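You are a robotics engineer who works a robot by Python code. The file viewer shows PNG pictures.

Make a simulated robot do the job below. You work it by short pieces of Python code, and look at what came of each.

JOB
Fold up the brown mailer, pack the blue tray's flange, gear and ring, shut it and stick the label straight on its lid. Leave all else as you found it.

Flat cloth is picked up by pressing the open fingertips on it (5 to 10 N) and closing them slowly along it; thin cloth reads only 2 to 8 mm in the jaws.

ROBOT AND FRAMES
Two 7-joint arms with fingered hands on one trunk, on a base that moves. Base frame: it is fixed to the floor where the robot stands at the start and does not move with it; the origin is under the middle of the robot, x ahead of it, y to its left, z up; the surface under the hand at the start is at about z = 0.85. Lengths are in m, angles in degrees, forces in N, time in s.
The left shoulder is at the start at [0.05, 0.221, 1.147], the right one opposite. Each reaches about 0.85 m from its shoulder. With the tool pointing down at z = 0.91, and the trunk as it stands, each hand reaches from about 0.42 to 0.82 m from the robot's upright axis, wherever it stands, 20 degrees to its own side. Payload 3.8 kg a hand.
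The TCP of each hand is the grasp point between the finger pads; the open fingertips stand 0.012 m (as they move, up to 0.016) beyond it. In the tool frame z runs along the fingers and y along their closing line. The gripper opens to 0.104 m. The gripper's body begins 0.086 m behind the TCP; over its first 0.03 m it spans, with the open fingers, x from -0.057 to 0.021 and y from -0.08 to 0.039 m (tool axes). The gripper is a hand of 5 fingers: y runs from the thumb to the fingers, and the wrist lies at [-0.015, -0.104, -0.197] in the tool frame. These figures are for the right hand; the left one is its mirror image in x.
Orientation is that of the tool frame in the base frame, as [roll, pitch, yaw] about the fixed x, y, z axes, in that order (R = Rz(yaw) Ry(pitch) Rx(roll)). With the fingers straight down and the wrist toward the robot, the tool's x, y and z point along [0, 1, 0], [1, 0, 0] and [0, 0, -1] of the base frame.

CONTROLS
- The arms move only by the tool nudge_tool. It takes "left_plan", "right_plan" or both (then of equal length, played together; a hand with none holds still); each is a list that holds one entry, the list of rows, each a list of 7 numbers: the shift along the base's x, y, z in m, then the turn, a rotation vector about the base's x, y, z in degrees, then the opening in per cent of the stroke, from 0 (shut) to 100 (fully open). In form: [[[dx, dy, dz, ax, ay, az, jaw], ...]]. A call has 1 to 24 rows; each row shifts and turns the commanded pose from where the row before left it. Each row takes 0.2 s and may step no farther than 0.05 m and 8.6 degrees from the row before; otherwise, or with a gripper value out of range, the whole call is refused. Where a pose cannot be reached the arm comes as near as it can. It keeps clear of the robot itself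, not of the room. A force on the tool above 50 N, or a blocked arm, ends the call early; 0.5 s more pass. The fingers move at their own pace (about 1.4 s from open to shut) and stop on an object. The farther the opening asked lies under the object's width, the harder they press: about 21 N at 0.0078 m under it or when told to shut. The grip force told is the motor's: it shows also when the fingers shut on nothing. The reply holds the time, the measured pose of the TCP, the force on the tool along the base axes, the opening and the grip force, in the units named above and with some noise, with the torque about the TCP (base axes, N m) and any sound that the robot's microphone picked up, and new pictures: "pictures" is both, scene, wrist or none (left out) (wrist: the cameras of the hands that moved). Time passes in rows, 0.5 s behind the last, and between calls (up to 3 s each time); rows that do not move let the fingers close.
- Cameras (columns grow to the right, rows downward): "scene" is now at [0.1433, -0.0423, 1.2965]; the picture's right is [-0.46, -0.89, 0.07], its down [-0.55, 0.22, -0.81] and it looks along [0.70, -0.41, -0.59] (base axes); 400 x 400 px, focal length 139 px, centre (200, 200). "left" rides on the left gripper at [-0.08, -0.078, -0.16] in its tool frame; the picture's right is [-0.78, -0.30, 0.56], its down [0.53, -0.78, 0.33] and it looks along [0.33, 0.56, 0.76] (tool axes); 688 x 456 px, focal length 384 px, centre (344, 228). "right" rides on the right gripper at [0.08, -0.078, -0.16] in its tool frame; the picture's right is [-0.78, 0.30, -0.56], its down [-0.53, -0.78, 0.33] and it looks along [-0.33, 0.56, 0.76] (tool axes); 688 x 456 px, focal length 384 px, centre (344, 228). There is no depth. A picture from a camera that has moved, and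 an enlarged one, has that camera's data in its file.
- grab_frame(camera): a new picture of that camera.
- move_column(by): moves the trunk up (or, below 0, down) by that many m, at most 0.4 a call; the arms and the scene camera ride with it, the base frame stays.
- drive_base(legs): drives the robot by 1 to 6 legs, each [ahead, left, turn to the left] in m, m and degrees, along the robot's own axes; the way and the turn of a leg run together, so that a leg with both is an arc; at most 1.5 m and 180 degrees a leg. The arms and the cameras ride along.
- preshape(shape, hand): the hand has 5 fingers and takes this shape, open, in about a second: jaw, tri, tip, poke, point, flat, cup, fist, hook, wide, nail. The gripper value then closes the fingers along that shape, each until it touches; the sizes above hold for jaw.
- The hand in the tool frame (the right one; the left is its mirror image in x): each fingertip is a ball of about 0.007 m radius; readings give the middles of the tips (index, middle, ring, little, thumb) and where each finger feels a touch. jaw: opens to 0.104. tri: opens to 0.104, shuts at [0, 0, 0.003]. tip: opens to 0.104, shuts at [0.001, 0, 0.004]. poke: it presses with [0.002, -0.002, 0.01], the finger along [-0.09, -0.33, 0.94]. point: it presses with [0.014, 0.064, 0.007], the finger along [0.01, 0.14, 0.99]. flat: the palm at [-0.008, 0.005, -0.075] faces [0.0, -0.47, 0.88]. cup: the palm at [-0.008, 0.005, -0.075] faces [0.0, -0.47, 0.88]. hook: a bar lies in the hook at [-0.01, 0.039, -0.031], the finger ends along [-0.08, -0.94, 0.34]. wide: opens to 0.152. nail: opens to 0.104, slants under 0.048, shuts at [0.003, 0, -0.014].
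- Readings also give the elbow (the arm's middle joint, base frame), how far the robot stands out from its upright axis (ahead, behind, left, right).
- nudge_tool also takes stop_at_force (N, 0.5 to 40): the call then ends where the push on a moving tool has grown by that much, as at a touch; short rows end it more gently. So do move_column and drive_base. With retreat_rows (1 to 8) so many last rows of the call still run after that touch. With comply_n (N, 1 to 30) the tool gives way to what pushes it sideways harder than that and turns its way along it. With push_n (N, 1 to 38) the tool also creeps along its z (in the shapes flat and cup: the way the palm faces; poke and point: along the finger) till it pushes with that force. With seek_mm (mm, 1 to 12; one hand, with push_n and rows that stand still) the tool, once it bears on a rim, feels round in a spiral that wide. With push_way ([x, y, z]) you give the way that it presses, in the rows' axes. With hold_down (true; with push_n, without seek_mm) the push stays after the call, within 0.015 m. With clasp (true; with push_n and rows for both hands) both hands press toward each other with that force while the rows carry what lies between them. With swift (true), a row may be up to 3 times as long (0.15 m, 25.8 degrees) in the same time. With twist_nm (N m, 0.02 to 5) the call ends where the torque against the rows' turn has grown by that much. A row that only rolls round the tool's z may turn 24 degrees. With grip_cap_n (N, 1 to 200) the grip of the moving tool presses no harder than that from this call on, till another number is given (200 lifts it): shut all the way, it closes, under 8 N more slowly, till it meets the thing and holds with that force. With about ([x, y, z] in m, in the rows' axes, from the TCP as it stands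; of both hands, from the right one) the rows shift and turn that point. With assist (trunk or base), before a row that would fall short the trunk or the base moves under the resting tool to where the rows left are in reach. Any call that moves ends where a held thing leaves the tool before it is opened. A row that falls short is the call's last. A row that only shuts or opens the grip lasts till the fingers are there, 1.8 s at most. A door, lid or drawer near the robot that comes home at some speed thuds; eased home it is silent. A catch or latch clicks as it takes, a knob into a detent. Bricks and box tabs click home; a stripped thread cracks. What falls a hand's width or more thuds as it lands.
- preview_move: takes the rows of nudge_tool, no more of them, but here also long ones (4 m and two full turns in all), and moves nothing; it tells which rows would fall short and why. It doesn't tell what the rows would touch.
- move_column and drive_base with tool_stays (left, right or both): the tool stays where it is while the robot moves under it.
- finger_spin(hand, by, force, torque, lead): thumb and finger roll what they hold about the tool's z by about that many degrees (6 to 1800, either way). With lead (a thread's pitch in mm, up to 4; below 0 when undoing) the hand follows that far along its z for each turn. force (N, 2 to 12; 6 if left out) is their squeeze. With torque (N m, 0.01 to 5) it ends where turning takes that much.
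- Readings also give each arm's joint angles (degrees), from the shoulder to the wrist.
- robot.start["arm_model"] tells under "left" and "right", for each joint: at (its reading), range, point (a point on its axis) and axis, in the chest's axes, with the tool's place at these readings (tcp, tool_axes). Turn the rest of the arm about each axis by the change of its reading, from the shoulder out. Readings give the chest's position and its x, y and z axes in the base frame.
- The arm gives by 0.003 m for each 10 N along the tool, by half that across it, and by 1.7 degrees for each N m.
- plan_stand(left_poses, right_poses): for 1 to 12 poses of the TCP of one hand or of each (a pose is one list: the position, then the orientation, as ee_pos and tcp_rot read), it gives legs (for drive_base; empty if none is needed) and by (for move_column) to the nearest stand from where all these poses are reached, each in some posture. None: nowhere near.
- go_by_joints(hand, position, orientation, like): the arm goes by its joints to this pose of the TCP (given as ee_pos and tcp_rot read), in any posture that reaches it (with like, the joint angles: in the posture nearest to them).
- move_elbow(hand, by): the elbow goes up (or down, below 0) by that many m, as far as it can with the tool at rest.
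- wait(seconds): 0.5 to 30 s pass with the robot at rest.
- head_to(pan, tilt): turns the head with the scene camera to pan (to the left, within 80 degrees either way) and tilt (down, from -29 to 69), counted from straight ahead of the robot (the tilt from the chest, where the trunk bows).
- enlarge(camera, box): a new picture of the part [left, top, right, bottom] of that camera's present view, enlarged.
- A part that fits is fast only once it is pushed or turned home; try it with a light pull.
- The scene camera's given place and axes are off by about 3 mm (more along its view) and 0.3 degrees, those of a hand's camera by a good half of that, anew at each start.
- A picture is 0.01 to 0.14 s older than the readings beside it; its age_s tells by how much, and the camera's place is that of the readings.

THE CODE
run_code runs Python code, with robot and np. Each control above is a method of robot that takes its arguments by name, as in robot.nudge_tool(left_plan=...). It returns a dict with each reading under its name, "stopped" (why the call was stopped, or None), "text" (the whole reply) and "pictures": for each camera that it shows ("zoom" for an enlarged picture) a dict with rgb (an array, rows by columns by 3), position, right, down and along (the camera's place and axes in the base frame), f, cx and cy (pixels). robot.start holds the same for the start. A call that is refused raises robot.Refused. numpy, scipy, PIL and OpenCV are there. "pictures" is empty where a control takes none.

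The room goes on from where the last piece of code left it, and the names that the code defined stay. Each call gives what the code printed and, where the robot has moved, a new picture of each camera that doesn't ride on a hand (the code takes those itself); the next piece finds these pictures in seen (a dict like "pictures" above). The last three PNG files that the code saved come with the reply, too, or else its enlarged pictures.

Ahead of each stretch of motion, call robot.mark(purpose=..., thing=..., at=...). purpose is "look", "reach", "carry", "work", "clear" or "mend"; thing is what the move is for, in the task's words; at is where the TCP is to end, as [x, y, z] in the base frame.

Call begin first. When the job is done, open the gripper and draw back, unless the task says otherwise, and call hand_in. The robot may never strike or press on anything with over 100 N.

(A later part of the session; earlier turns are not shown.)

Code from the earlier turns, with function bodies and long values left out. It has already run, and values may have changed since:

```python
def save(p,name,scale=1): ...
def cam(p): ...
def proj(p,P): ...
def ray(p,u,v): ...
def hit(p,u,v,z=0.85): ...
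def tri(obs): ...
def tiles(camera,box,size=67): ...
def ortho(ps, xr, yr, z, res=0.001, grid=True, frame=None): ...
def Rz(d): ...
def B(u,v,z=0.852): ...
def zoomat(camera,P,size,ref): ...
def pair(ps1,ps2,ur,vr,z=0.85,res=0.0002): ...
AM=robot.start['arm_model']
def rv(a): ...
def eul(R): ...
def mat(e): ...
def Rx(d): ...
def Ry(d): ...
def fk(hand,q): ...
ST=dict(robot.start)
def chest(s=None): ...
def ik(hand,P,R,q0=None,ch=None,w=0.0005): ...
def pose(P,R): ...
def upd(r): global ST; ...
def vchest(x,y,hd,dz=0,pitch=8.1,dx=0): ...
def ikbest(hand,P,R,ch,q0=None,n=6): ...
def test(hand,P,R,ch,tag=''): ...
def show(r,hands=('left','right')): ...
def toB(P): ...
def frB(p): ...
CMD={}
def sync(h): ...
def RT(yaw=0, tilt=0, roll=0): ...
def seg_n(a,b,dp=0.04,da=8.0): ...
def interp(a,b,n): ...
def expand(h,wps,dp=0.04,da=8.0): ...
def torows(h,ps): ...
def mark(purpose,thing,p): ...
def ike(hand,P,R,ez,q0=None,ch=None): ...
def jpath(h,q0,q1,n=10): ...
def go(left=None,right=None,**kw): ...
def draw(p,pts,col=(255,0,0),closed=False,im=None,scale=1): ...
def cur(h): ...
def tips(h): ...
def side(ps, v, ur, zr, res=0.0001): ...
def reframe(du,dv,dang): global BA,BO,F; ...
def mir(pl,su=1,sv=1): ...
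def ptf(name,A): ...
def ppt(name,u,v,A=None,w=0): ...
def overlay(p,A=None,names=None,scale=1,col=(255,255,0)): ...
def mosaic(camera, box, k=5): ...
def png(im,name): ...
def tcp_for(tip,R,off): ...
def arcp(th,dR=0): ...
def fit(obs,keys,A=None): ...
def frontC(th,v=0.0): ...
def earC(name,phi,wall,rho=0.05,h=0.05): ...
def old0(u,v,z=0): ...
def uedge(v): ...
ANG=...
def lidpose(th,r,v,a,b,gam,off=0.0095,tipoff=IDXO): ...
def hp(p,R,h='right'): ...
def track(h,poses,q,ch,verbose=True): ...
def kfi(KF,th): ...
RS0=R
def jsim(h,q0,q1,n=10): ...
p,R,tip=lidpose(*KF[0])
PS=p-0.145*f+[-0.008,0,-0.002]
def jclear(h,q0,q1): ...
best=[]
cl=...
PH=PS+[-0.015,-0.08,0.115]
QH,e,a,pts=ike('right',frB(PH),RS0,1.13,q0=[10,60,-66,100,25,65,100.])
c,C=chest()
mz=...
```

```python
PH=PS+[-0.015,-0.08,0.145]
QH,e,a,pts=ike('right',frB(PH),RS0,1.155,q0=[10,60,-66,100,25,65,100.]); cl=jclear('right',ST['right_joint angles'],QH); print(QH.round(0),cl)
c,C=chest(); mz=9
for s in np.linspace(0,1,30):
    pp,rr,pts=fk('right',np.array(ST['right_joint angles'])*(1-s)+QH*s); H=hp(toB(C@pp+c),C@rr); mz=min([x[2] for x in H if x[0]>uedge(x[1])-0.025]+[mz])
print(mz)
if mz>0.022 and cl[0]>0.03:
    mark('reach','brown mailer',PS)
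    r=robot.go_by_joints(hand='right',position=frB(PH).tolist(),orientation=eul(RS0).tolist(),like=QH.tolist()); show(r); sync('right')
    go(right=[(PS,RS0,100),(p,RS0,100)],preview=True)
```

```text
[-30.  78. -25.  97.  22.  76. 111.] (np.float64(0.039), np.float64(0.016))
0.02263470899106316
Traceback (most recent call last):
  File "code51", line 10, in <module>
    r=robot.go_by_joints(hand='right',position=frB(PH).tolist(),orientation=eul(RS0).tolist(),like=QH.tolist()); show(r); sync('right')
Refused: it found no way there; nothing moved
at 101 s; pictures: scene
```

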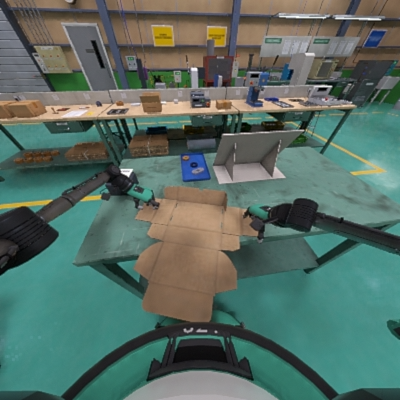

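```python
go(right=[(PH,RS0,100)],preview=True)
def tryjoints(h,P,R,ez,q0,need=0.03):
    q,e,a,pts=ike(h,frB(P),R,ez,q0=q0); cl=jclear(h,ST[h+'_joint angles'],q); print(P.round(3),q.round(0),round(e,4),cl)
    if cl[0]<need or e>0.002: return None
    try:
        r=robot.go_by_joints(hand=h,position=frB(P).tolist(),orientation=eul(R).tolist(),like=q.tolist()); show(r); sync(h); return r
    except robot.Refused as ex: print('refused',ex)
for d,ez in(([-0.015,-0.05,0.18],1.15),([0.0,-0.02,0.18],1.15),([0.02,-0.06,0.2],1.14)):
    r=tryjoints('right',PS+d,RS0,ez,[10,60,-66,100,25,65,100.],0.025)
    if r: break
```

```text
13 rows; preview: every row is in reach
right fingertips at the last pose, as now bent (base frame): [[0.214, -0.343, 0.962], [0.149, -0.377, 0.933], [0.148, -0.381, 0.915], [0.147, -0.385, 0.903], [0.104, -0.317, 0.941]]
[-0.21  -0.284  0.133] [-49.  71.   2. 108.  14.  67. 118.] 0.0 (np.float64(0.023), np.float64(0.046))
[-0.195 -0.254  0.133] [-34.  76. -14. 109.  20.  63. 113.] 0.0 (np.float64(0.024), np.float64(0.043))
[-0.175 -0.294  0.153] [-45.  69.   6. 106.  10.  66. 127.] 0.0 (np.float64(0.026), np.float64(0.054))
refused it found no way there; nothing moved
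at 104 s; pictures: scene
```

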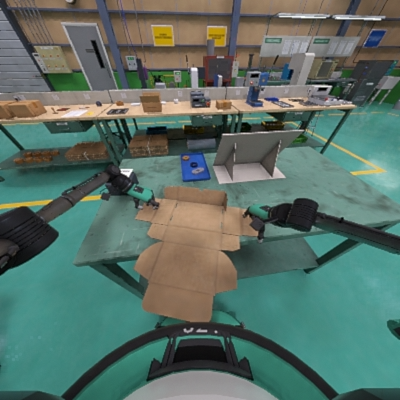

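```python
KNU=np.array([0.0,0.052,-0.045])   # index middle joint, the bar's bearing point
def lidpose2(th,r,v,beta,a,gam,off=0.012):
    return lidpose(th,r,v,a,np.sin(np.radians(beta))*np.sqrt(1-a*a),gam,off,KNU)
def swivel_to(h,ez):
    q=np.array(ST[h+'_joint angles'],float); e0=ST[h+'_elbow'][2]
    for z in np.linspace(e0,ez,8)[1:]: q,e,a,pts=ike(h,CMD[h][0],CMD[h][1],z,q0=q)
    return q,pts
def dense(keys,dp=0.03,da=8):
    out=[]
    for a,b in zip(keys[:-1],keys[1:]):
        out+=[(x[0],x[1]) for x in interp([a[0],a[1],0],[b[0],b[1],0],seg_n(a,b,dp,da))]
    return out
KF2=[(0,0.10,-0.085,45,0.15,5),(20,0.10,-0.085,42,0.05,20),(40,0.10,-0.085,35,-0.1,35),(60,0.098,-0.085,25,-0.2,50),(80,0.095,-0.085,12,-0.28,62),(100,0.092,-0.085,0,-0.3,72),(120,0.09,-0.085,-8,-0.25,80),(143,0.09,-0.085,-10,-0.15,85)]
p,R,_=lidpose2(*KF2[0],off=0.02); edge=np.array([-0.3,0.954,0]); PS=p-0.17*edge+[-0.015,0,0]; PH=PS+[-0.0,0,0.13]
print(hp(PS,R).round(3))
for ez in(0.98,):
    q,pts=swivel_to('right',ez); print('swivel',q.round(0),toB(pts[3]).round(2))
    keys=[(cur('right'),CMD['right'][1]),(PH,R),(PS,R),(p,R)]+[lidpose2(*kfi(KF2,t))[:2] for t in range(12,145,12)]
    D=dense(keys); qs=track('right',D,q,None,False)
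    for i in range(0,len(D),3):
        c,C=chest(); pp,rr,pts=fk('right',qs[i]); H=hp(*D[i]); print(i,qs[i].round(0),'err',round(np.linalg.norm(toB(C@pp+c)-D[i][0]),4),'elb',toB(C@pts[3]+c).round(2),'minz',round(min([x[2] for x in H if x[0]>uedge(x[1])-0.02]+[9]),3))
```

```text
[[-0.17  -0.209 -0.011]
 [-0.253 -0.291 -0.021]
 [-0.142 -0.242 -0.017]
 [-0.121 -0.288 -0.002]
 [-0.131 -0.281 -0.084]
 [-0.187 -0.268 -0.071]
 [-0.159 -0.247 -0.068]
 [-0.189 -0.374 -0.014]
 [-0.178 -0.376 -0.09 ]
 [-0.15  -0.431  0.032]
 [-0.147 -0.459 -0.07 ]]
swivel [ -0.  32.  -8. 131.  27. -81.  13.] [-0.41 -0.46  0.13]
0 [ -3.  32.  -2. 131.  37. -81.  10.] err 0.0 elb [-0.42 -0.46  0.13] minz 0.06
3 [ -6.  28.  12. 124.  65. -84.   2.] err 0.0 elb [-0.44 -0.45  0.12] minz 0.071
6 [ -7.  24.  19. 114.  86. -92.  -2.] err 0.0 elb [-0.45 -0.44  0.12] minz 0.072
9 [  -8.   19.   21.  104.  103. -100.   -2.] err 0.0 elb [-0.45 -0.42  0.11] minz 9
12 [  -9.   14.   21.   95.  117. -107.    2.] err 0.0 elb [-0.47 -0.4   0.1 ] minz 9
15 [  -5.   15.   17.   78.  112. -110.  -12.] err 0.0 elb [-0.45 -0.39  0.1 ] minz 9
18 [  -2.   13.   13.   66.  107. -109.  -22.] err 0.0 elb [-0.43 -0.38  0.1 ] minz 9
21 [  -6.    5.    8.   74.  103. -102.  -21.] err 0.0 elb [-0.46 -0.34  0.09] minz 9
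24 [ -9.  -1.   5.  81. 101. -96. -19.] err 0.0 elb [-0.48 -0.31  0.09] minz 9
27 [-18.  -7.   8.  97. 103. -88.  -8.] err 0.0 elb [-0.53 -0.29  0.1 ] minz 9
30 [-21.  -9.   6. 115.  87. -73.  14.] err 0.0 elb [-0.54 -0.28  0.1 ] minz 0.03
33 [-13.  -5.   5. 119.  70. -74.  40.] err 0.0 elb [-0.5  -0.3   0.09] minz 0.049
36 [ -4.  -2.   3. 116.  62. -79.  57.] err 0.0 elb [-0.45 -0.3   0.09] minz 0.055
39 [  5.  -1.   3. 110.  57. -85.  71.] err 0.0 elb [-0.41 -0.3   0.09] minz 0.055
at 104 s; pictures: none, as the robot has not moved
```

```python
def margins(h,qs):
    rg=np.array(AM[h]['range']); Q=np.array(qs); return np.minimum(Q-rg[:,0],rg[:,1]-Q).min(0).round(0)
for b0 in(30,38):
  KF2=[(0,0.10,-0.085,b0,0.15,5),(20,0.10,-0.085,b0,0.05,20),(40,0.10,-0.085,b0-5,-0.1,35),(60,0.098,-0.085,20,-0.2,50),(80,0.095,-0.085,10,-0.25,62),(100,0.092,-0.085,0,-0.25,72),(120,0.09,-0.085,-8,-0.2,80),(143,0.09,-0.085,-10,-0.1,85)]
  p,R,_=lidpose2(*KF2[0],off=0.022); PS=p-0.16*edge+[-0.015,0,0]; PH=PS+[-0.0,0,0.115]
  for ez in(1.0,1.03,1.06):
    q,pts=swivel_to('right',ez)
    keys=[(cur('right'),CMD['right'][1]),(PH,R),(PS,R),(p,R)]+[lidpose2(*kfi(KF2,t))[:2] for t in range(12,145,12)]
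    D=dense(keys); qs=track('right',D,q,None,False); c,C=chest()
    el=np.array([toB(C@fk('right',x)[2][3]+c) for x in qs]); print(b0,ez,margins('right',qs),'elbow v max',el[:,1].max().round(2),'q5max',np.array(qs)[:,4].max().round(0))
for t in range(0,145,18):
    p,R,_=lidpose2(*kfi(KF2,t)); H=hp(p,R); tt=np.radians(t); print(t,'n',((H-[-0.077,0,0])@[np.sin(tt),0,np.cos(tt)]).round(3),'\n    v',H[:,1].round(2),'\n    z',H[:,2].round(2),'\n    edge',np.array([x[0]-uedge(x[1]) for x in H]).round(2))
```

```text
30 1.0 [ 41.  20. 127.  13.  45.  19.  87.] elbow v max -0.32 q5max 119.0
30 1.03 [ 41.  28. 131.  13.  38.  23.  82.] elbow v max -0.35 q5max 126.0
30 1.06 [ 41.  34. 127.  13.  31.  27.  78.] elbow v max -0.37 q5max 133.0
38 1.0 [ 42.  21. 129.  13.  44.  13.  87.] elbow v max -0.32 q5max 120.0
38 1.03 [ 42.  30. 133.  13.  37.  17.  82.] elbow v max -0.36 q5max 127.0
38 1.06 [ 43.  37. 127.  13.  30.  21.  78.] elbow v max -0.38 q5max 134.0
0 n [-0.003 -0.013 -0.009  0.006 -0.076 -0.063 -0.06  -0.006 -0.082  0.04
 -0.062] 
    v [-0.04 -0.12 -0.08 -0.13 -0.12 -0.1  -0.08 -0.21 -0.21 -0.27 -0.29] 
    z [-0.   -0.01 -0.01  0.01 -0.08 -0.06 -0.06 -0.01 -0.08  0.04 -0.06] 
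    edge [-0.05 -0.17 -0.04 -0.04 -0.05 -0.09 -0.06 -0.14 -0.13 -0.13 -0.14]
18 n [-0.006 -0.043 -0.009  0.006 -0.075 -0.074 -0.063 -0.03  -0.101  0.017
 -0.083] 
    v [-0.04 -0.11 -0.08 -0.13 -0.12 -0.09 -0.08 -0.2  -0.2  -0.27 -0.29] 
    z [ 0.03  0.03  0.02  0.03 -0.05 -0.03 -0.03  0.02 -0.05  0.06 -0.04] 
    edge [-0.05 -0.16 -0.04 -0.04 -0.05 -0.09 -0.06 -0.14 -0.14 -0.13 -0.15]
36 n [-0.011 -0.073 -0.01   0.006 -0.069 -0.081 -0.062 -0.051 -0.112 -0.004
 -0.095] 
    v [-0.04 -0.1  -0.08 -0.13 -0.11 -0.09 -0.08 -0.2  -0.2  -0.27 -0.29] 
    z [ 0.06  0.06  0.05  0.06 -0.02  0.    0.    0.06 -0.02  0.09 -0.01] 
    edge [-0.03 -0.15 -0.03 -0.03 -0.04 -0.09 -0.05 -0.14 -0.14 -0.13 -0.15]
54 n [-0.015 -0.097 -0.01   0.004 -0.06  -0.084 -0.058 -0.071 -0.119 -0.028
 -0.105] 
    v [-0.04 -0.09 -0.08 -0.13 -0.12 -0.09 -0.08 -0.19 -0.19 -0.25 -0.28] 
    z [0.08 0.09 0.08 0.09 0.01 0.03 0.03 0.09 0.02 0.13 0.04] 
    edge [-0.01 -0.13 -0.   -0.01 -0.03 -0.07 -0.03 -0.13 -0.13 -0.12 -0.16]
72 n [-0.018 -0.113 -0.01   0.    -0.051 -0.083 -0.053 -0.086 -0.12  -0.049
 -0.112] 
    v [-0.04 -0.08 -0.08 -0.13 -0.12 -0.09 -0.08 -0.18 -0.19 -0.24 -0.28] 
    z [0.1  0.12 0.09 0.11 0.03 0.05 0.05 0.13 0.05 0.18 0.08] 
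    edge [ 0.03 -0.09  0.02  0.01 -0.02 -0.05 -0.01 -0.1  -0.12 -0.1  -0.14]
90 n [-0.019 -0.123 -0.011 -0.004 -0.044 -0.08  -0.047 -0.098 -0.121 -0.069
 -0.119] 
    v [-0.04 -0.07 -0.08 -0.13 -0.13 -0.09 -0.09 -0.17 -0.19 -0.23 -0.27] 
    z [0.1  0.14 0.09 0.12 0.05 0.07 0.06 0.16 0.09 0.21 0.13] 
    edge [ 0.06 -0.06  0.05  0.04  0.   -0.02  0.01 -0.06 -0.09 -0.05 -0.12]
108 n [-0.018 -0.128 -0.011 -0.009 -0.038 -0.076 -0.042 -0.109 -0.122 -0.088
 -0.128] 
    v [-0.04 -0.06 -0.08 -0.12 -0.13 -0.09 -0.09 -0.16 -0.19 -0.21 -0.27] 
    z [0.09 0.15 0.09 0.12 0.05 0.08 0.06 0.18 0.12 0.23 0.16] 
    edge [ 0.09 -0.02  0.08  0.08  0.02  0.    0.03 -0.02 -0.06  0.   -0.08]
126 n [-0.015 -0.129 -0.011 -0.014 -0.036 -0.073 -0.038 -0.119 -0.126 -0.108
 -0.141] 
    v [-0.04 -0.06 -0.08 -0.12 -0.14 -0.09 -0.09 -0.15 -0.18 -0.2  -0.26] 
    z [0.08 0.16 0.08 0.11 0.06 0.08 0.06 0.19 0.13 0.23 0.18] 
    edge [ 0.11  0.03  0.11  0.11  0.04  0.03  0.05  0.03 -0.03  0.06 -0.03]
144 n [-0.012 -0.128 -0.011 -0.019 -0.036 -0.07  -0.035 -0.127 -0.131 -0.124
 -0.154] 
    v [-0.04 -0.05 -0.08 -0.12 -0.14 -0.09 -0.09 -0.14 -0.18 -0.19 -0.25] 
    z [0.06 0.16 0.06 0.09 0.05 0.08 0.05 0.18 0.15 0.22 0.19] 
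    edge [0.13 0.07 0.13 0.14 0.06 0.05 0.07 0.08 0.01 0.12 0.01]
at 104 s; pictures: none, as the robot has not moved
```

```python
KF2=[(0,0.105,-0.065,30,0.15,5),(20,0.105,-0.065,30,0.08,20),(40,0.102,-0.065,25,-0.05,35),(60,0.098,-0.065,20,-0.15,50),(80,0.095,-0.065,10,-0.22,62),(100,0.092,-0.065,0,-0.25,72),(120,0.09,-0.065,-8,-0.2,80),(143,0.09,-0.065,-10,-0.1,85)]
p,R,_=lidpose2(*KF2[0],off=0.03); PS=p-0.185*edge+[-0.012,0,0]; PH=PS+[0,0,0.12]
print(hp(PS,R).round(3))
mark('reach','brown mailer',p)
r=robot.move_elbow(hand='right',by=-0.09); show(r,['right']); sync('right')
go(right=[(PH,R,100),(PS,R,100),(p,R,100)],preview=True)
r=go(right=[(PH,R,100),(PS,R,100)])
R3=robot.grab_frame(camera='right')['pictures']['right']; png(overlay(R3,ANG,scale=1.5),'R.png')
```

```text
[[-0.157 -0.197 -0.021]
 [-0.258 -0.255 -0.031]
 [-0.138 -0.236 -0.027]
 [-0.129 -0.286 -0.012]
 [-0.138 -0.276 -0.094]
 [-0.189 -0.25  -0.081]
 [-0.156 -0.237 -0.078]
 [-0.217 -0.352 -0.024]
 [-0.207 -0.356 -0.1  ]
 [-0.195 -0.417  0.022]
 [-0.199 -0.445 -0.08 ]]
t 105.1 stopped: None
right box [-0.0722 -0.2242  0.0617] F(box) [-0.5 -1.2  0. ] w 0.0936 g 0.1 nail q [9.3, 56.7, -22.9, 131.1, 35.7, -69.0, 32.9] elb [-0.36 -0.53  0.21]
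    idx [-0.0223 -0.2002  0.0581] thumb [-0.1273 -0.2493  0.0616]
21 rows; preview: every row is in reach
right fingertips at the last pose, as now bent (base frame): [[0.317, -0.085, 0.831], [0.258, -0.132, 0.808], [0.256, -0.137, 0.791], [0.255, -0.142, 0.779], [0.202, -0.084, 0.819]]
t 108.8 stopped: None
  >> right joints allow a turn about the tool's z of: [160.0, -40.0]
right box [-0.2043 -0.2269 -0.0259] F(box) [ 0.1 -0.1 -0.5] w 0.0948 g 0.1 nail q [-10.1, 26.6, -4.3, 69.7, 134.4, -87.2, -33.6] elb [-0.45 -0.44  0.12]
    right joints allow a turn about the tool's z of [160.0, -40.0]
    idx [-0.1577 -0.1973 -0.0201] thumb [-0.2569 -0.2564 -0.0313]
    right cmd-meas mm [-1.6 -1.4 -0.3] deg 0.6
at 109 s; pictures: scene, R.png
```

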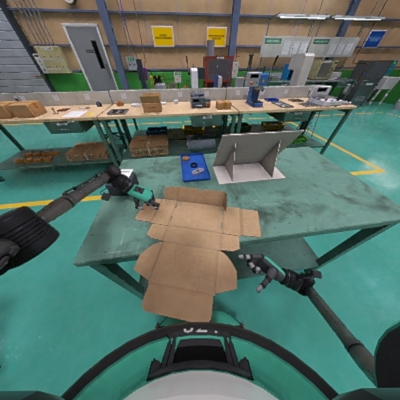

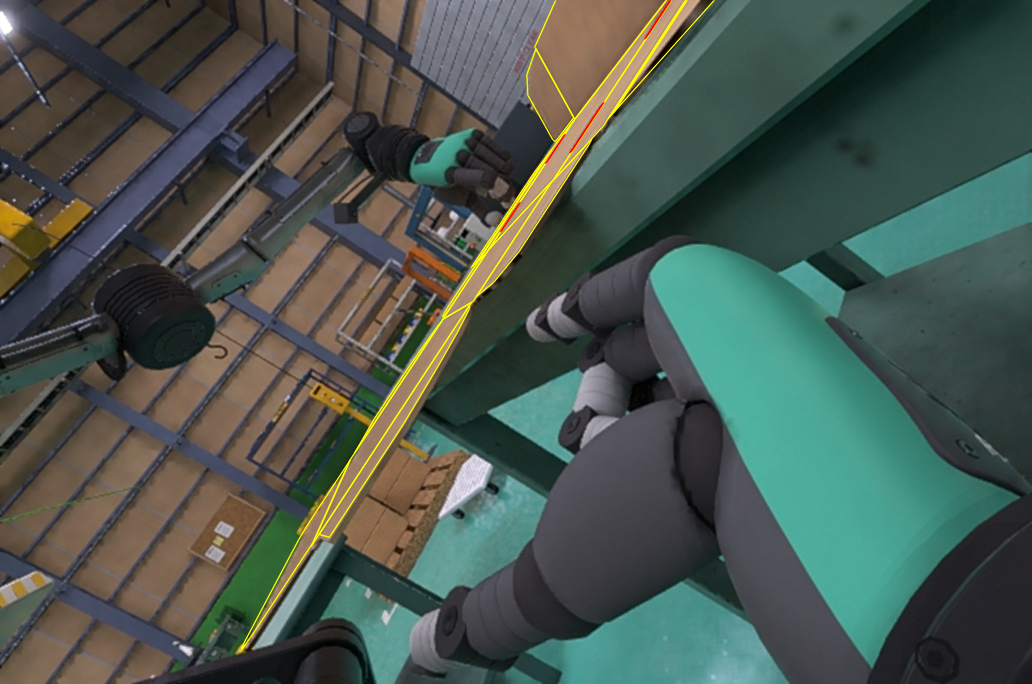

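```python
print({k:ST[k] for k in ST if 'pressing' in k and k in r})
wp=[(p,R,100)]+[(*lidpose2(*kfi(KF2,t),off=np.interp(t,[0,50,100],[0.02,0.016,0.012]))[:2],100) for t in (8,18,28,38,48,59,70)]
mark('work','brown mailer',wp[-1][0])
r=go(right=wp+[(None,None,None,2)]); show(r,['left'])
A=dict(ANG,back=70)
R3=robot.grab_frame(camera='right')['pictures']['right']; png(overlay(R3,A,scale=1.5),'R.png')
L3=robot.grab_frame(camera='left')['pictures']['left']; png(overlay(L3,A,scale=1.5),'L.png')
SM=mosaic('scene',[110,150,300,300],5); png(overlay(SM,A,scale=1.2),'o.png')
```

```text
{'left_still pressing with': 28}
t 112.6 stopped: None
  >> right joints allow a turn about the tool's z of: [190.0, -170.0]
right box [-0.1859 -0.0377  0.1054] F(box) [-1.2 -0.3 -0.4] w 0.0993 g 0.1 nail q [-18.5, 27.1, -19.2, 116.9, 115.2, -32.5, 5.4] elb [-0.49 -0.44  0.12]
    right_mean force [-0.51, -0.15, -1.04]
    right_touch [[0.0065, 0.0605, 0.0051], None, None, None, [0.0044, -0.06, 0.0061]]
    right joints allow a turn about the tool's z of [190.0, -170.0]
    idx [-0.1304 -0.0185  0.0954] thumb [-0.2423 -0.0539  0.1154]
    right cmd-meas mm [ 1.9  0.2 -0.3] deg 0.5
t 112.6 stopped: None
  >> right joints allow a turn about the tool's z of: [190.0, -170.0]
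left box [-0.0031  0.2428 -0.0033] F(box) [-1.5  2.4 28.1] w 0.0454 g 0.0 nail q [64.4, 35.1, -65.2, 45.2, 106.4, -78.3, -94.3] elb [-0.31  0.31  0.27]
    left_mean force [-1.06, 3.67, 28.16]
    left_still pressing with 28
    left_touch [[-0.0049, 0.0279, -0.0069], None, None, None, [0.0021, -0.0251, -0.0073]]
    idx [-0.0009  0.2115  0.0107] thumb [-0.0071  0.2727  0.0119]
at 113 s; pictures: scene, R.png, L.png, o.png
```

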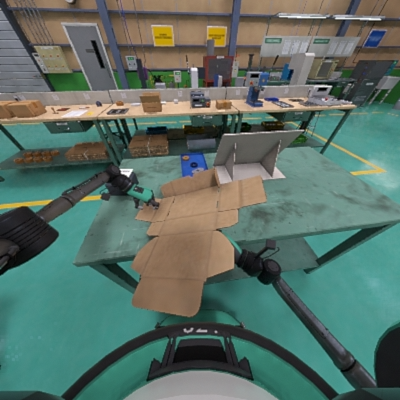

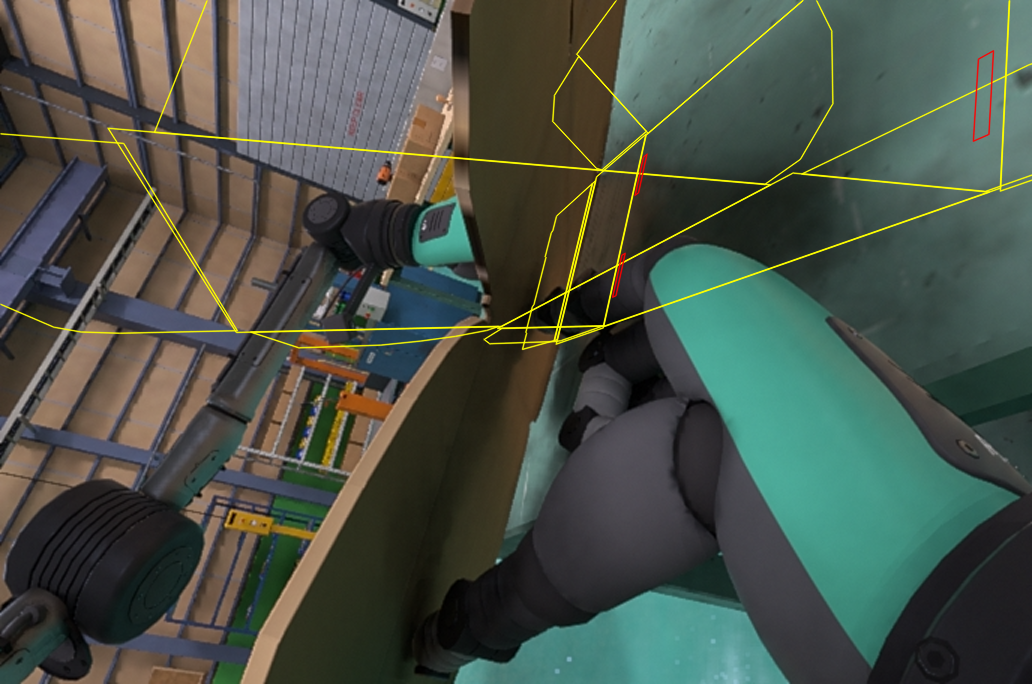

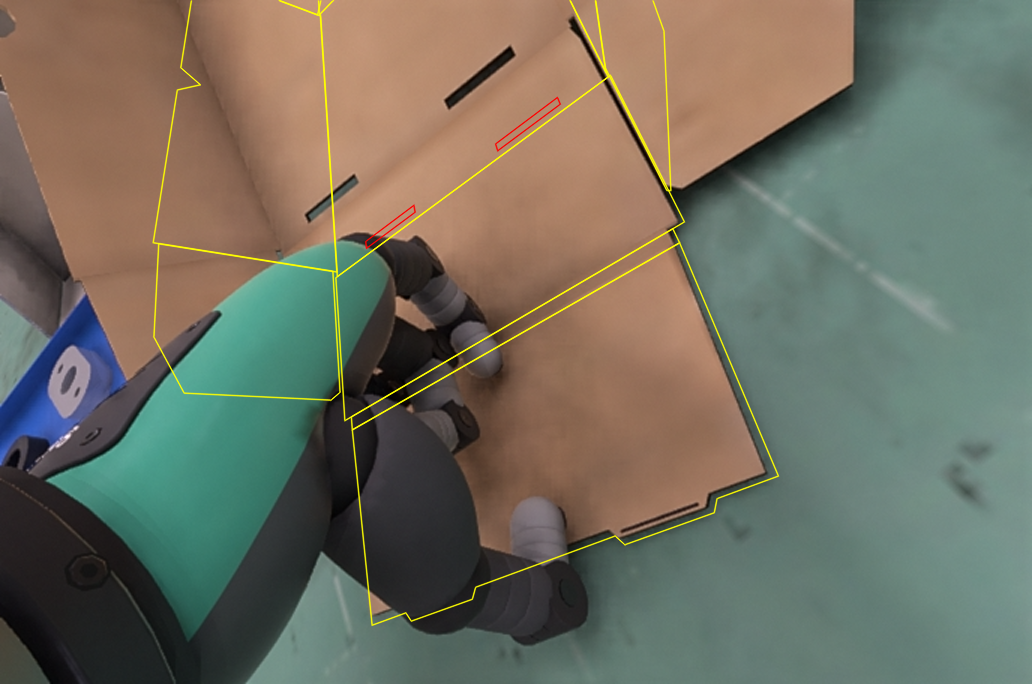

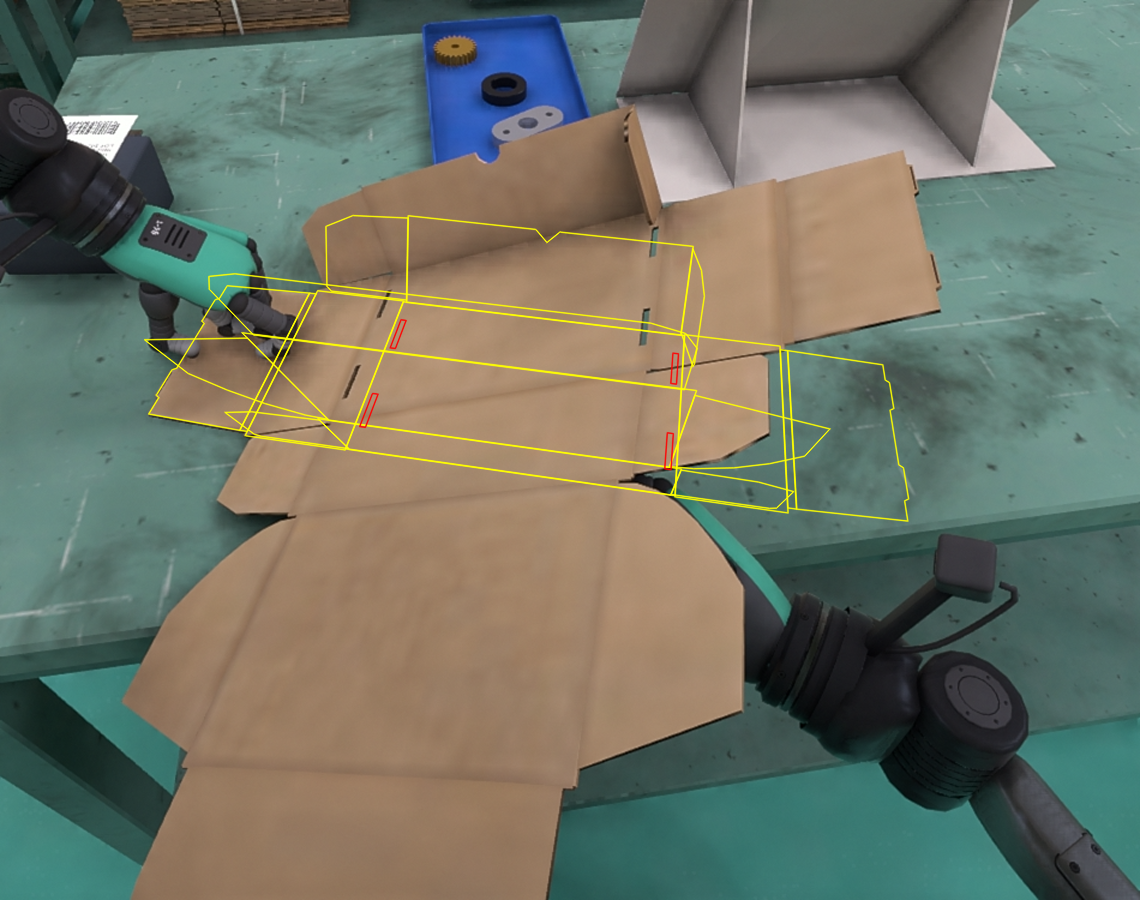

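```python
wp=[(*lidpose2(*kfi(KF2,t),off=np.interp(t,[0,50,100],[0.026,0.016,0.012]))[:2],100) for t in (55,40,25,12,0)]
mark('mend','brown mailer',wp[-1][0])
r=go(right=wp+[(None,None,None,1)])
SM=mosaic('scene',[110,150,300,300],5); png(overlay(SM,ANG,scale=1.2),'o.png')
q,e,a,pts=ik('left',frB([0.018,0.068,0.0]),RT(-95)); print(q.round(0),e,a)
```

```text
t 114.2 stopped: None
  >> right joints allow a turn about the tool's z of: [190.0, -70.0]
right box [-0.2493 -0.0501 -0.024 ] F(box) [-0.2 -0.1 -0.1] w 0.0971 g 0.1 nail q [-14.3, 13.7, -15.8, 83.3, 124.1, -67.4, -34.4] elb [-0.5  -0.38  0.1 ]
    right joints allow a turn about the tool's z of [190.0, -70.0]
    idx [-0.2011 -0.0196 -0.0165] thumb [-0.3027 -0.0779 -0.0293]
    right cmd-meas mm [-0.2 -1.7  1.8] deg 0.3
[ 67.  18. -70.  46. 102. -76. -87.] 2.715466131997074e-07 0.00010968337158284915
at 114 s; pictures: scene, o.png
```

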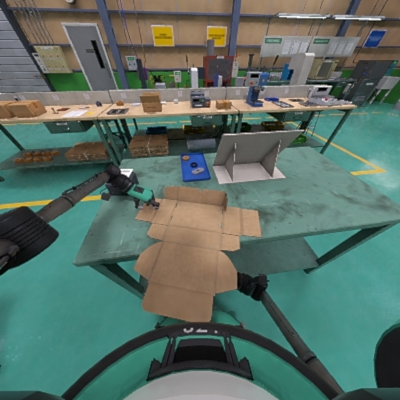

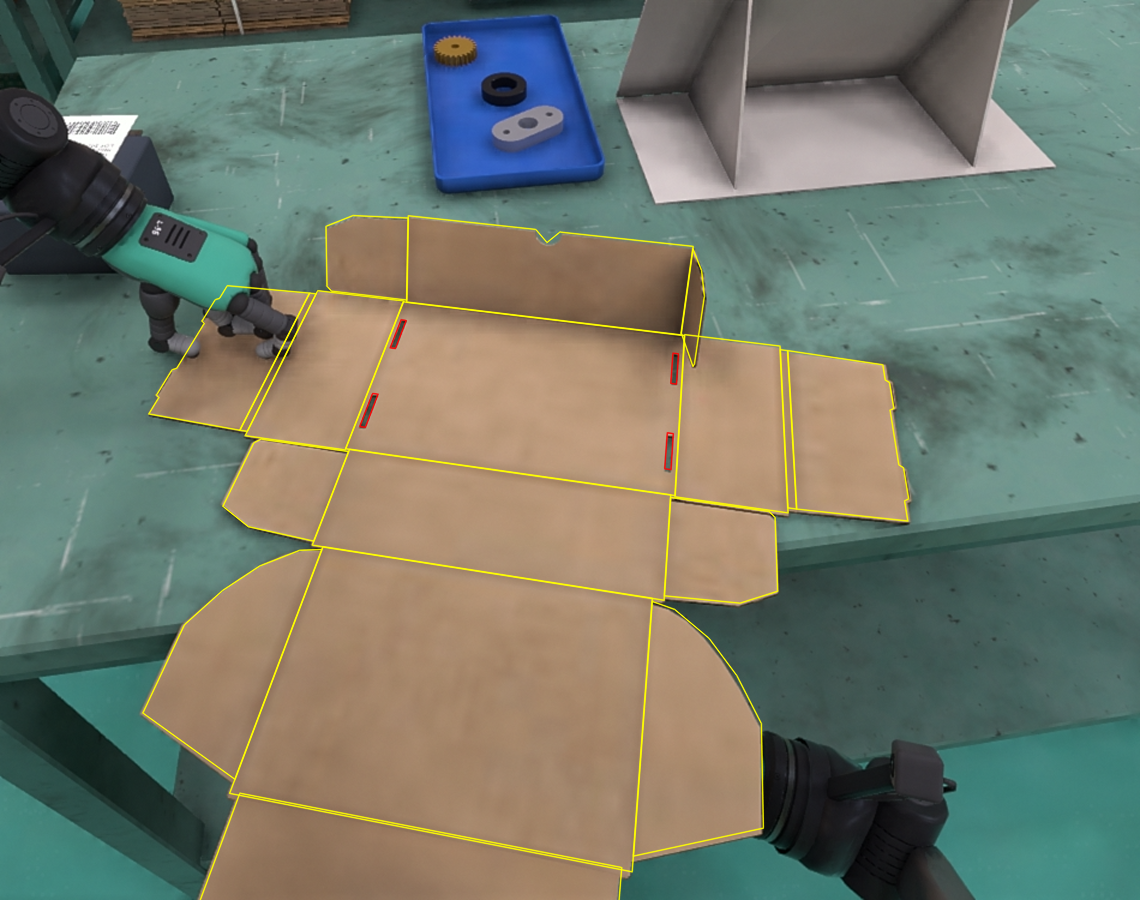

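```python
def unpress(h,Fn,kk=0.00055):
    sync(h); CMD[h][0]=CMD[h][0]+CMD[h][1][:,2]*Fn*kk
unpress('left',28)
mark('mend','brown mailer',[0.018,0.068,-0.003])
r=go(left=[([-0.003,0.235,0.015],None,44,2),([0.018,0.068,0.012],RT(-100),44)])
sync('left')
r=go(left=[([0.018,0.068,-0.008],None,44,8)],stop_at_force=5,quiet=True)
r=go(left=[(None,None,None,4)],push_n=20,hold_down=True)
wp=[(*lidpose2(*kfi(KF2,t),off=np.interp(t,[0,50,100],[0.02,0.016,0.012]))[:2],100) for t in (8,18,28,38,48,59,70,80)]
mark('work','brown mailer',wp[-1][0])
r=go(right=wp+[(None,None,None,2)]); show(r,['left'])
A=dict(ANG,back=80)
R3=robot.grab_frame(camera='right')['pictures']['right']; png(overlay(R3,A,scale=1.5),'R.png')
SM=mosaic('scene',[110,110,300,280],5); png(overlay(SM,A,scale=1.2),'o.png')
```

```text
t 116.5 stopped: None
  >> left joints allow a turn about the tool's z of: [10.0, -220.0]
left box [0.0159 0.0688 0.0113] F(box) [0.3 0.5 0.3] w 0.044 g 0.0 nail q [68.3, 17.6, -69.4, 46.0, 101.1, -80.2, -88.9] elb [-0.27  0.23  0.27]
    left joints allow a turn about the tool's z of [10.0, -220.0]
    idx [0.0097 0.0388 0.0242] thumb [0.0205 0.0995 0.0254]
    left cmd-meas mm [ 2.1 -0.8  0.7] deg 1.0
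t 119.9 stopped: None
  >> left joints allow a turn about the tool's z of: [10.0, -210.0]
left box [ 0.0201  0.0683 -0.0045] F(box) [-0.3  1.8 18.9] w 0.0451 g 0.0 nail q [67.9, 14.3, -68.8, 39.5, 100.4, -80.1, -93.2] elb [-0.26  0.22  0.27]
    left_mean force [-0.45, 2.37, 13.54]
    left_still pressing with 20
    left_touch [[-0.0041, 0.0262, -0.0069], None, None, None, [0.0013, -0.0254, -0.0066]]
    left joints allow a turn about the tool's z of [10.0, -210.0]
    idx [0.0135 0.0385 0.0104] thumb [0.0239 0.0985 0.0113]
    left cmd-meas mm [0. 0. 0.] deg 0.0
t 122.5 stopped: None
  >> right joints allow a turn about the tool's z of: [180.0, -180.0]
right box [-0.1652 -0.0307  0.1144] F(box) [-1.6  0.3  0.4] w 0.0969 g 0.2 nail q [-12.7, 33.6, -23.1, 119.4, 105.6, -25.9, 22.8] elb [-0.46 -0.47  0.13]
    right_mean force [-1.91, 1.34, -0.13]
    right_touch [[0.0048, 0.0638, -0.0015], None, None, None, None]
    right joints allow a turn about the tool's z of [180.0, -180.0]
    idx [-0.1124 -0.0119  0.0994] thumb [-0.2209 -0.045   0.1307]
    right cmd-meas mm [-0.8 -5.3 -1.7] deg 0.2
t 122.5 stopped: None
  >> right joints allow a turn about the tool's z of: [180.0, -180.0]
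left box [ 0.0202  0.0684 -0.0041] F(box) [-1.3  1.7 19.5] w 0.0451 g 0.1 nail q [67.9, 13.7, -68.6, 38.3, 100.7, -80.4, -93.9] elb [-0.26  0.21  0.27]
    left_mean force [0.6, 1.89, 19.72]
    left_still pressing with 20
    left_touch [[-0.0057, 0.0262, -0.0071], None, None, None, [0.0023, -0.0263, -0.006]]
    idx [0.0142 0.0386 0.01  ] thumb [0.0244 0.0995 0.0113]
at 123 s; pictures: scene, R.png, o.png
```

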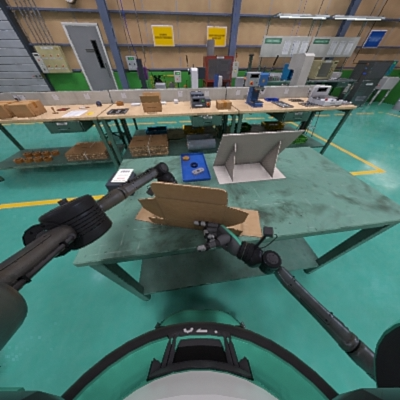

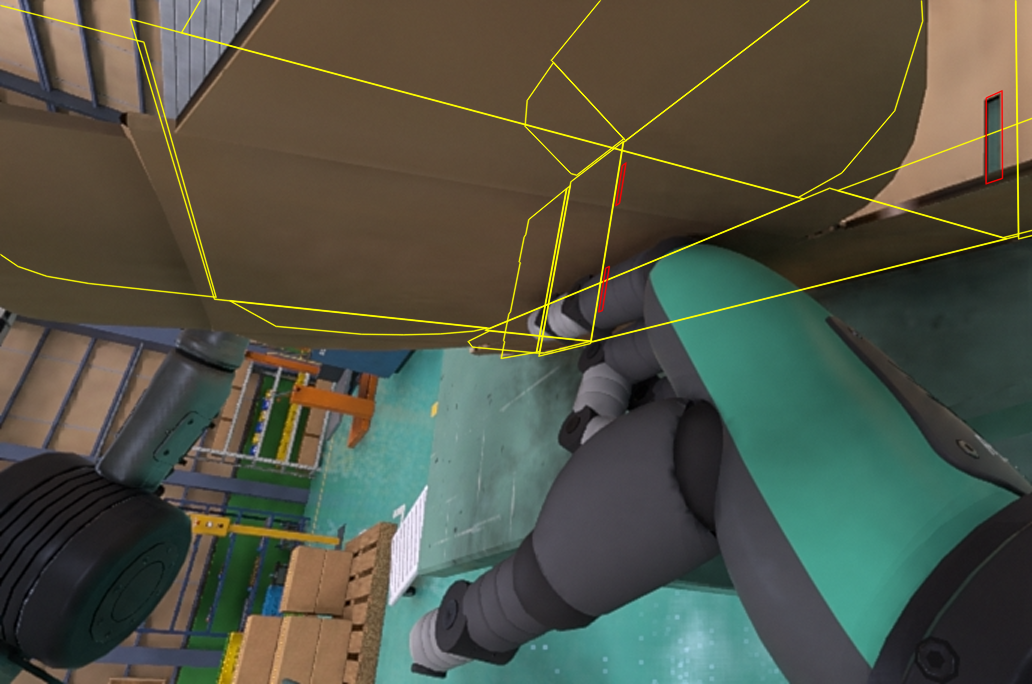

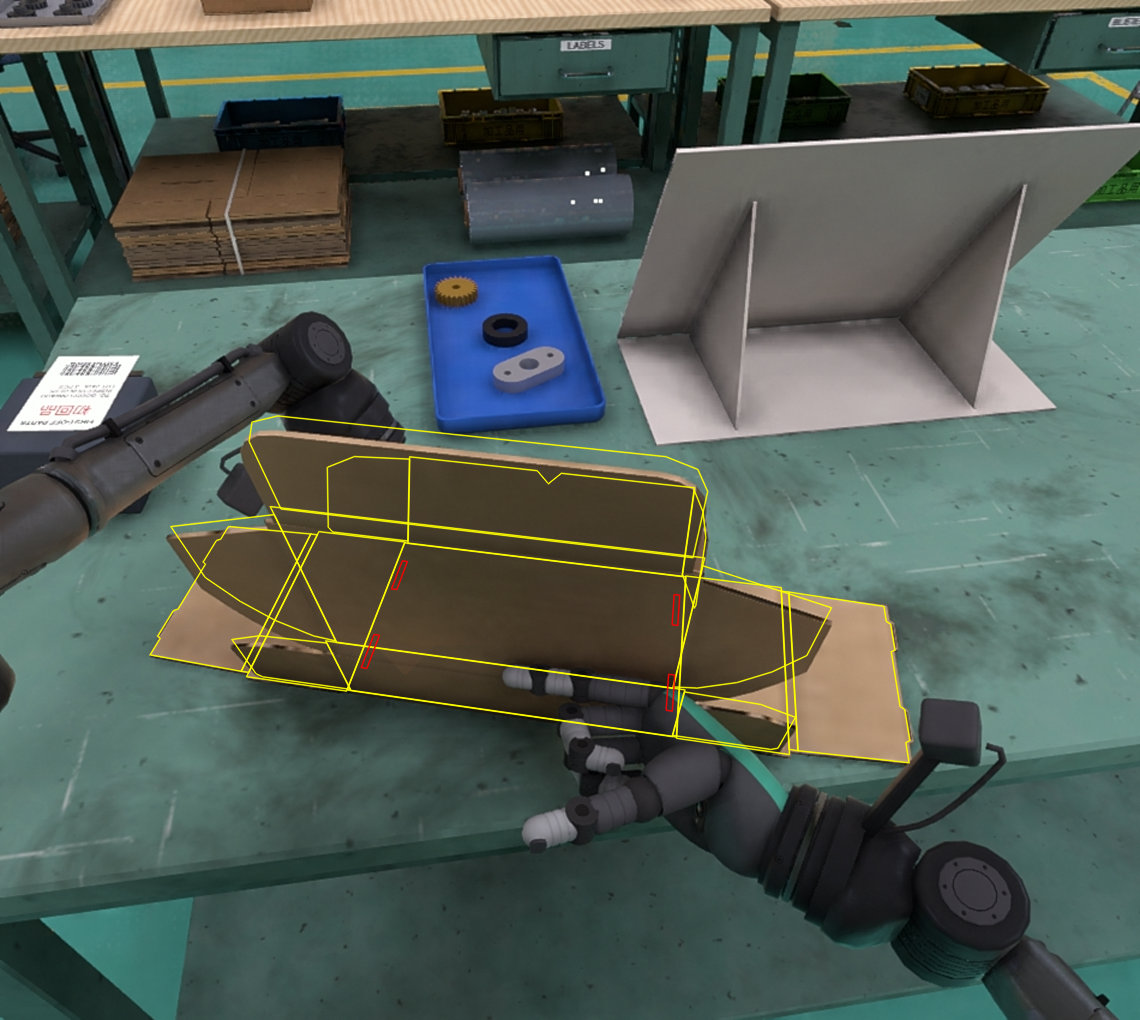

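```python
KF3=[(30,0.15,-0.06,25,0.0,30),(50,0.118,-0.06,22,-0.1,43),(65,0.102,-0.06,17,-0.17,53),(80,0.094,-0.06,10,-0.22,62),(100,0.089,-0.06,0,-0.25,72),(120,0.087,-0.06,-8,-0.2,80),(150,0.087,-0.06,-10,-0.1,86)]
wp=[(*lidpose2(*kfi(KF3,t),off=0.011)[:2],100) for t in (68,56,45,36)]
mark('work','brown mailer',wp[-1][0])
r=go(right=wp+[(None,None,None,2)])
A=dict(ANG,back=36)
SM=mosaic('scene',[110,130,300,300],5); png(overlay(SM,A,scale=1.2),'o.png')
```

```text
t 125.5 stopped: None
  >> right joints allow a turn about the tool's z of: [210.0, -160.0]
right box [-0.2608 -0.0356  0.084 ] F(box) [ 0.1  0.4 -0.5] w 0.0982 g 0.2 nail q [-29.7, 16.0, -15.1, 113.0, 121.2, -49.1, -20.3] elb [-0.56 -0.4   0.13]
    right_mean force [-0.15, 0.11, -0.52]
    right_touch [[0.0051, 0.0643, -0.0016], None, None, None, None]
    right joints allow a turn about the tool's z of [210.0, -160.0]
    idx [-0.207  -0.0136  0.0849] thumb [-0.3175 -0.0549  0.0837]
    right cmd-meas mm [-0.5 -1.7  0.3] deg 0.2
at 125 s; pictures: scene, o.png
```

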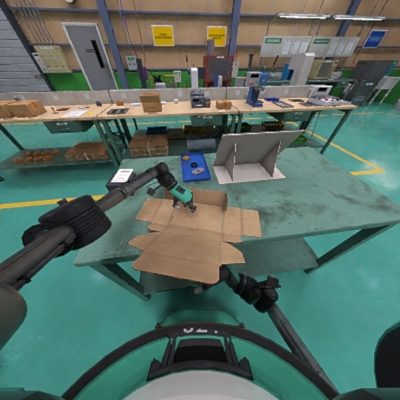

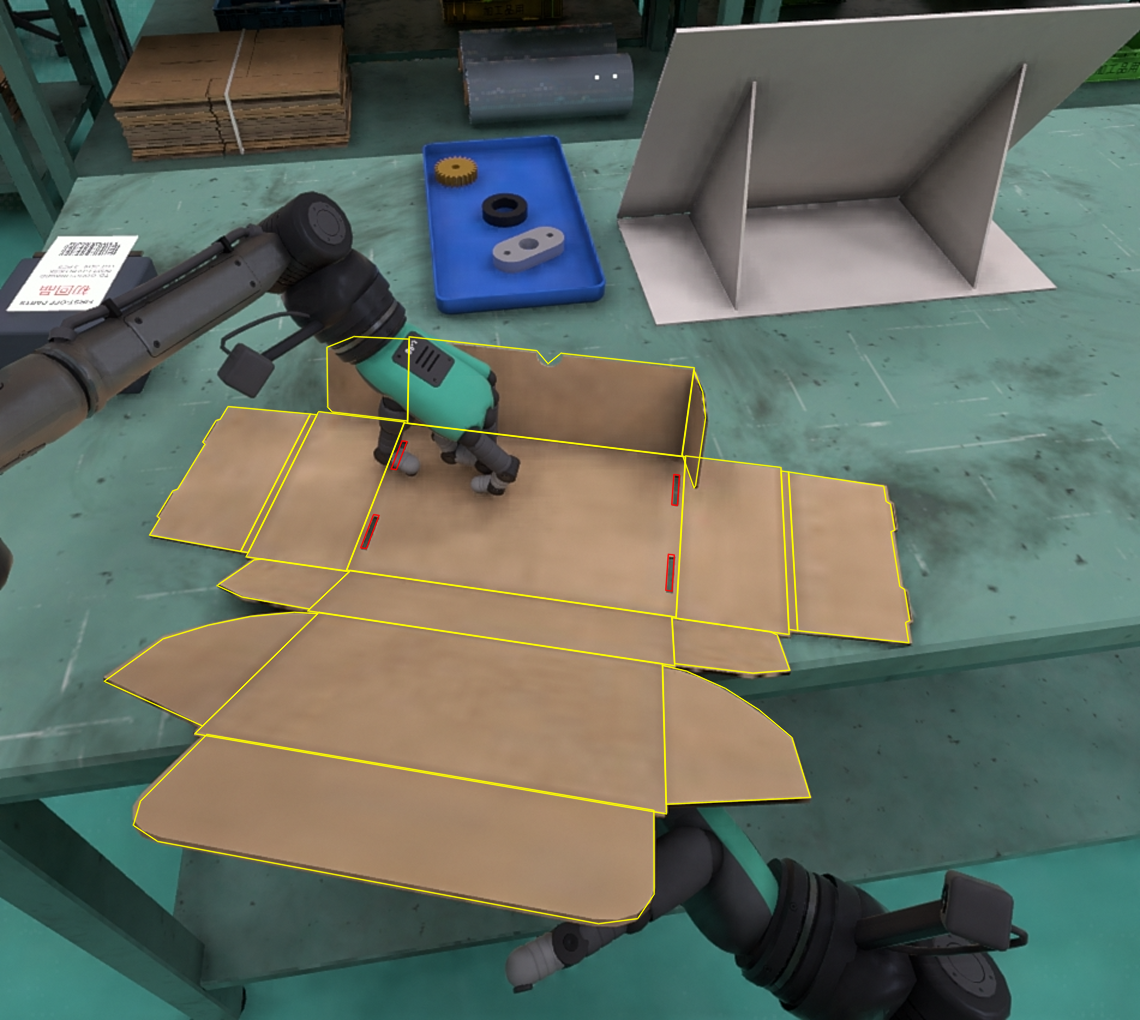

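```python
unpress('left',20)
mark('reach','brown mailer',[0.005,0.241,-0.003])
r=go(left=[([0.019,0.078,0.014],None,44,2),([0.005,0.241,0.012],RT(-90),44)],quiet=True)
sync('left')
r=go(left=[([0.005,0.241,-0.008],None,44,8)],stop_at_force=5,quiet=True)
r=go(left=[(None,None,None,4)],push_n=28,hold_down=True)
wp=[(*lidpose2(*kfi(KF3,t),off=0.009)[:2],100) for t in (44,53,63,74,85,95,105)]
mark('work','brown mailer',wp[-1][0])
r=go(right=wp+[(None,None,None,2)]); show(r,['left'])
A=dict(ANG,back=105)
L3=robot.grab_frame(camera='left')['pictures']['left']; png(overlay(L3,A,scale=1.5),'L.png')
SM=mosaic('scene',[110,110,300,280],5); png(overlay(SM,A,scale=1.2),'o.png')
```

```text
t 131.2 stopped: None
  >> left joints allow a turn about the tool's z of: [0.0, -220.0]
left box [ 0.0066  0.2402 -0.0029] F(box) [-4.2  1.4 28.3] w 0.0452 g 0.0 nail q [67.4, 27.1, -63.4, 32.2, 102.5, -84.3, -103.0] elb [-0.29  0.27  0.27]
    left_mean force [-0.5, 2.79, 20.96]
    left_still pressing with 28
    left_touch [[-0.0044, 0.026, -0.0071], None, None, None, [0.0021, -0.025, -0.0067]]
    left joints allow a turn about the tool's z of [0.0, -220.0]
    idx [0.0046 0.2105 0.0124] thumb [0.004  0.2707 0.0124]
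    left cmd-meas mm [0. 0. 0.] deg 0.0
t 133.5 stopped: None
  >> right joints allow a turn about the tool's z of: [160.0, -10.0]
right box [-0.1165 -0.0277  0.1177] F(box) [-1.6  1.6  0. ] w 0.0954 g 0.0 nail q [7.0, 44.5, -34.0, 118.4, 81.9, -26.4, 70.4] elb [-0.37 -0.49  0.17]
    right_mean force [-1.74, 1.9, 0.66]
    right_touch [[0.0038, 0.0623, -0.0013], None, None, None, None]
    right joints allow a turn about the tool's z of [160.0, -10.0]
    idx [-0.0711 -0.0122  0.0895] thumb [-0.1665 -0.039   0.1485]
    right cmd-meas mm [-0.1  0.  -0.3] deg 0.4
t 133.5 stopped: None
  >> right joints allow a turn about the tool's z of: [160.0, -10.0]
left box [ 0.0064  0.2389 -0.0037] F(box) [-3.2  1.8 28.3] w 0.0438 g 0.0 nail q [67.4, 27.2, -63.3, 32.3, 102.6, -84.3, -102.6] elb [-0.29  0.28  0.27]
    left_mean force [-2.25, 2.42, 28.0]
    left_still pressing with 28
    left_touch [[-0.0051, 0.0263, -0.0078], None, None, None, [0.0023, -0.0248, -0.0058]]
    idx [0.0052 0.2097 0.0104] thumb [0.0051 0.2703 0.0115]
at 135 s; pictures: scene, L.png, o.png
```

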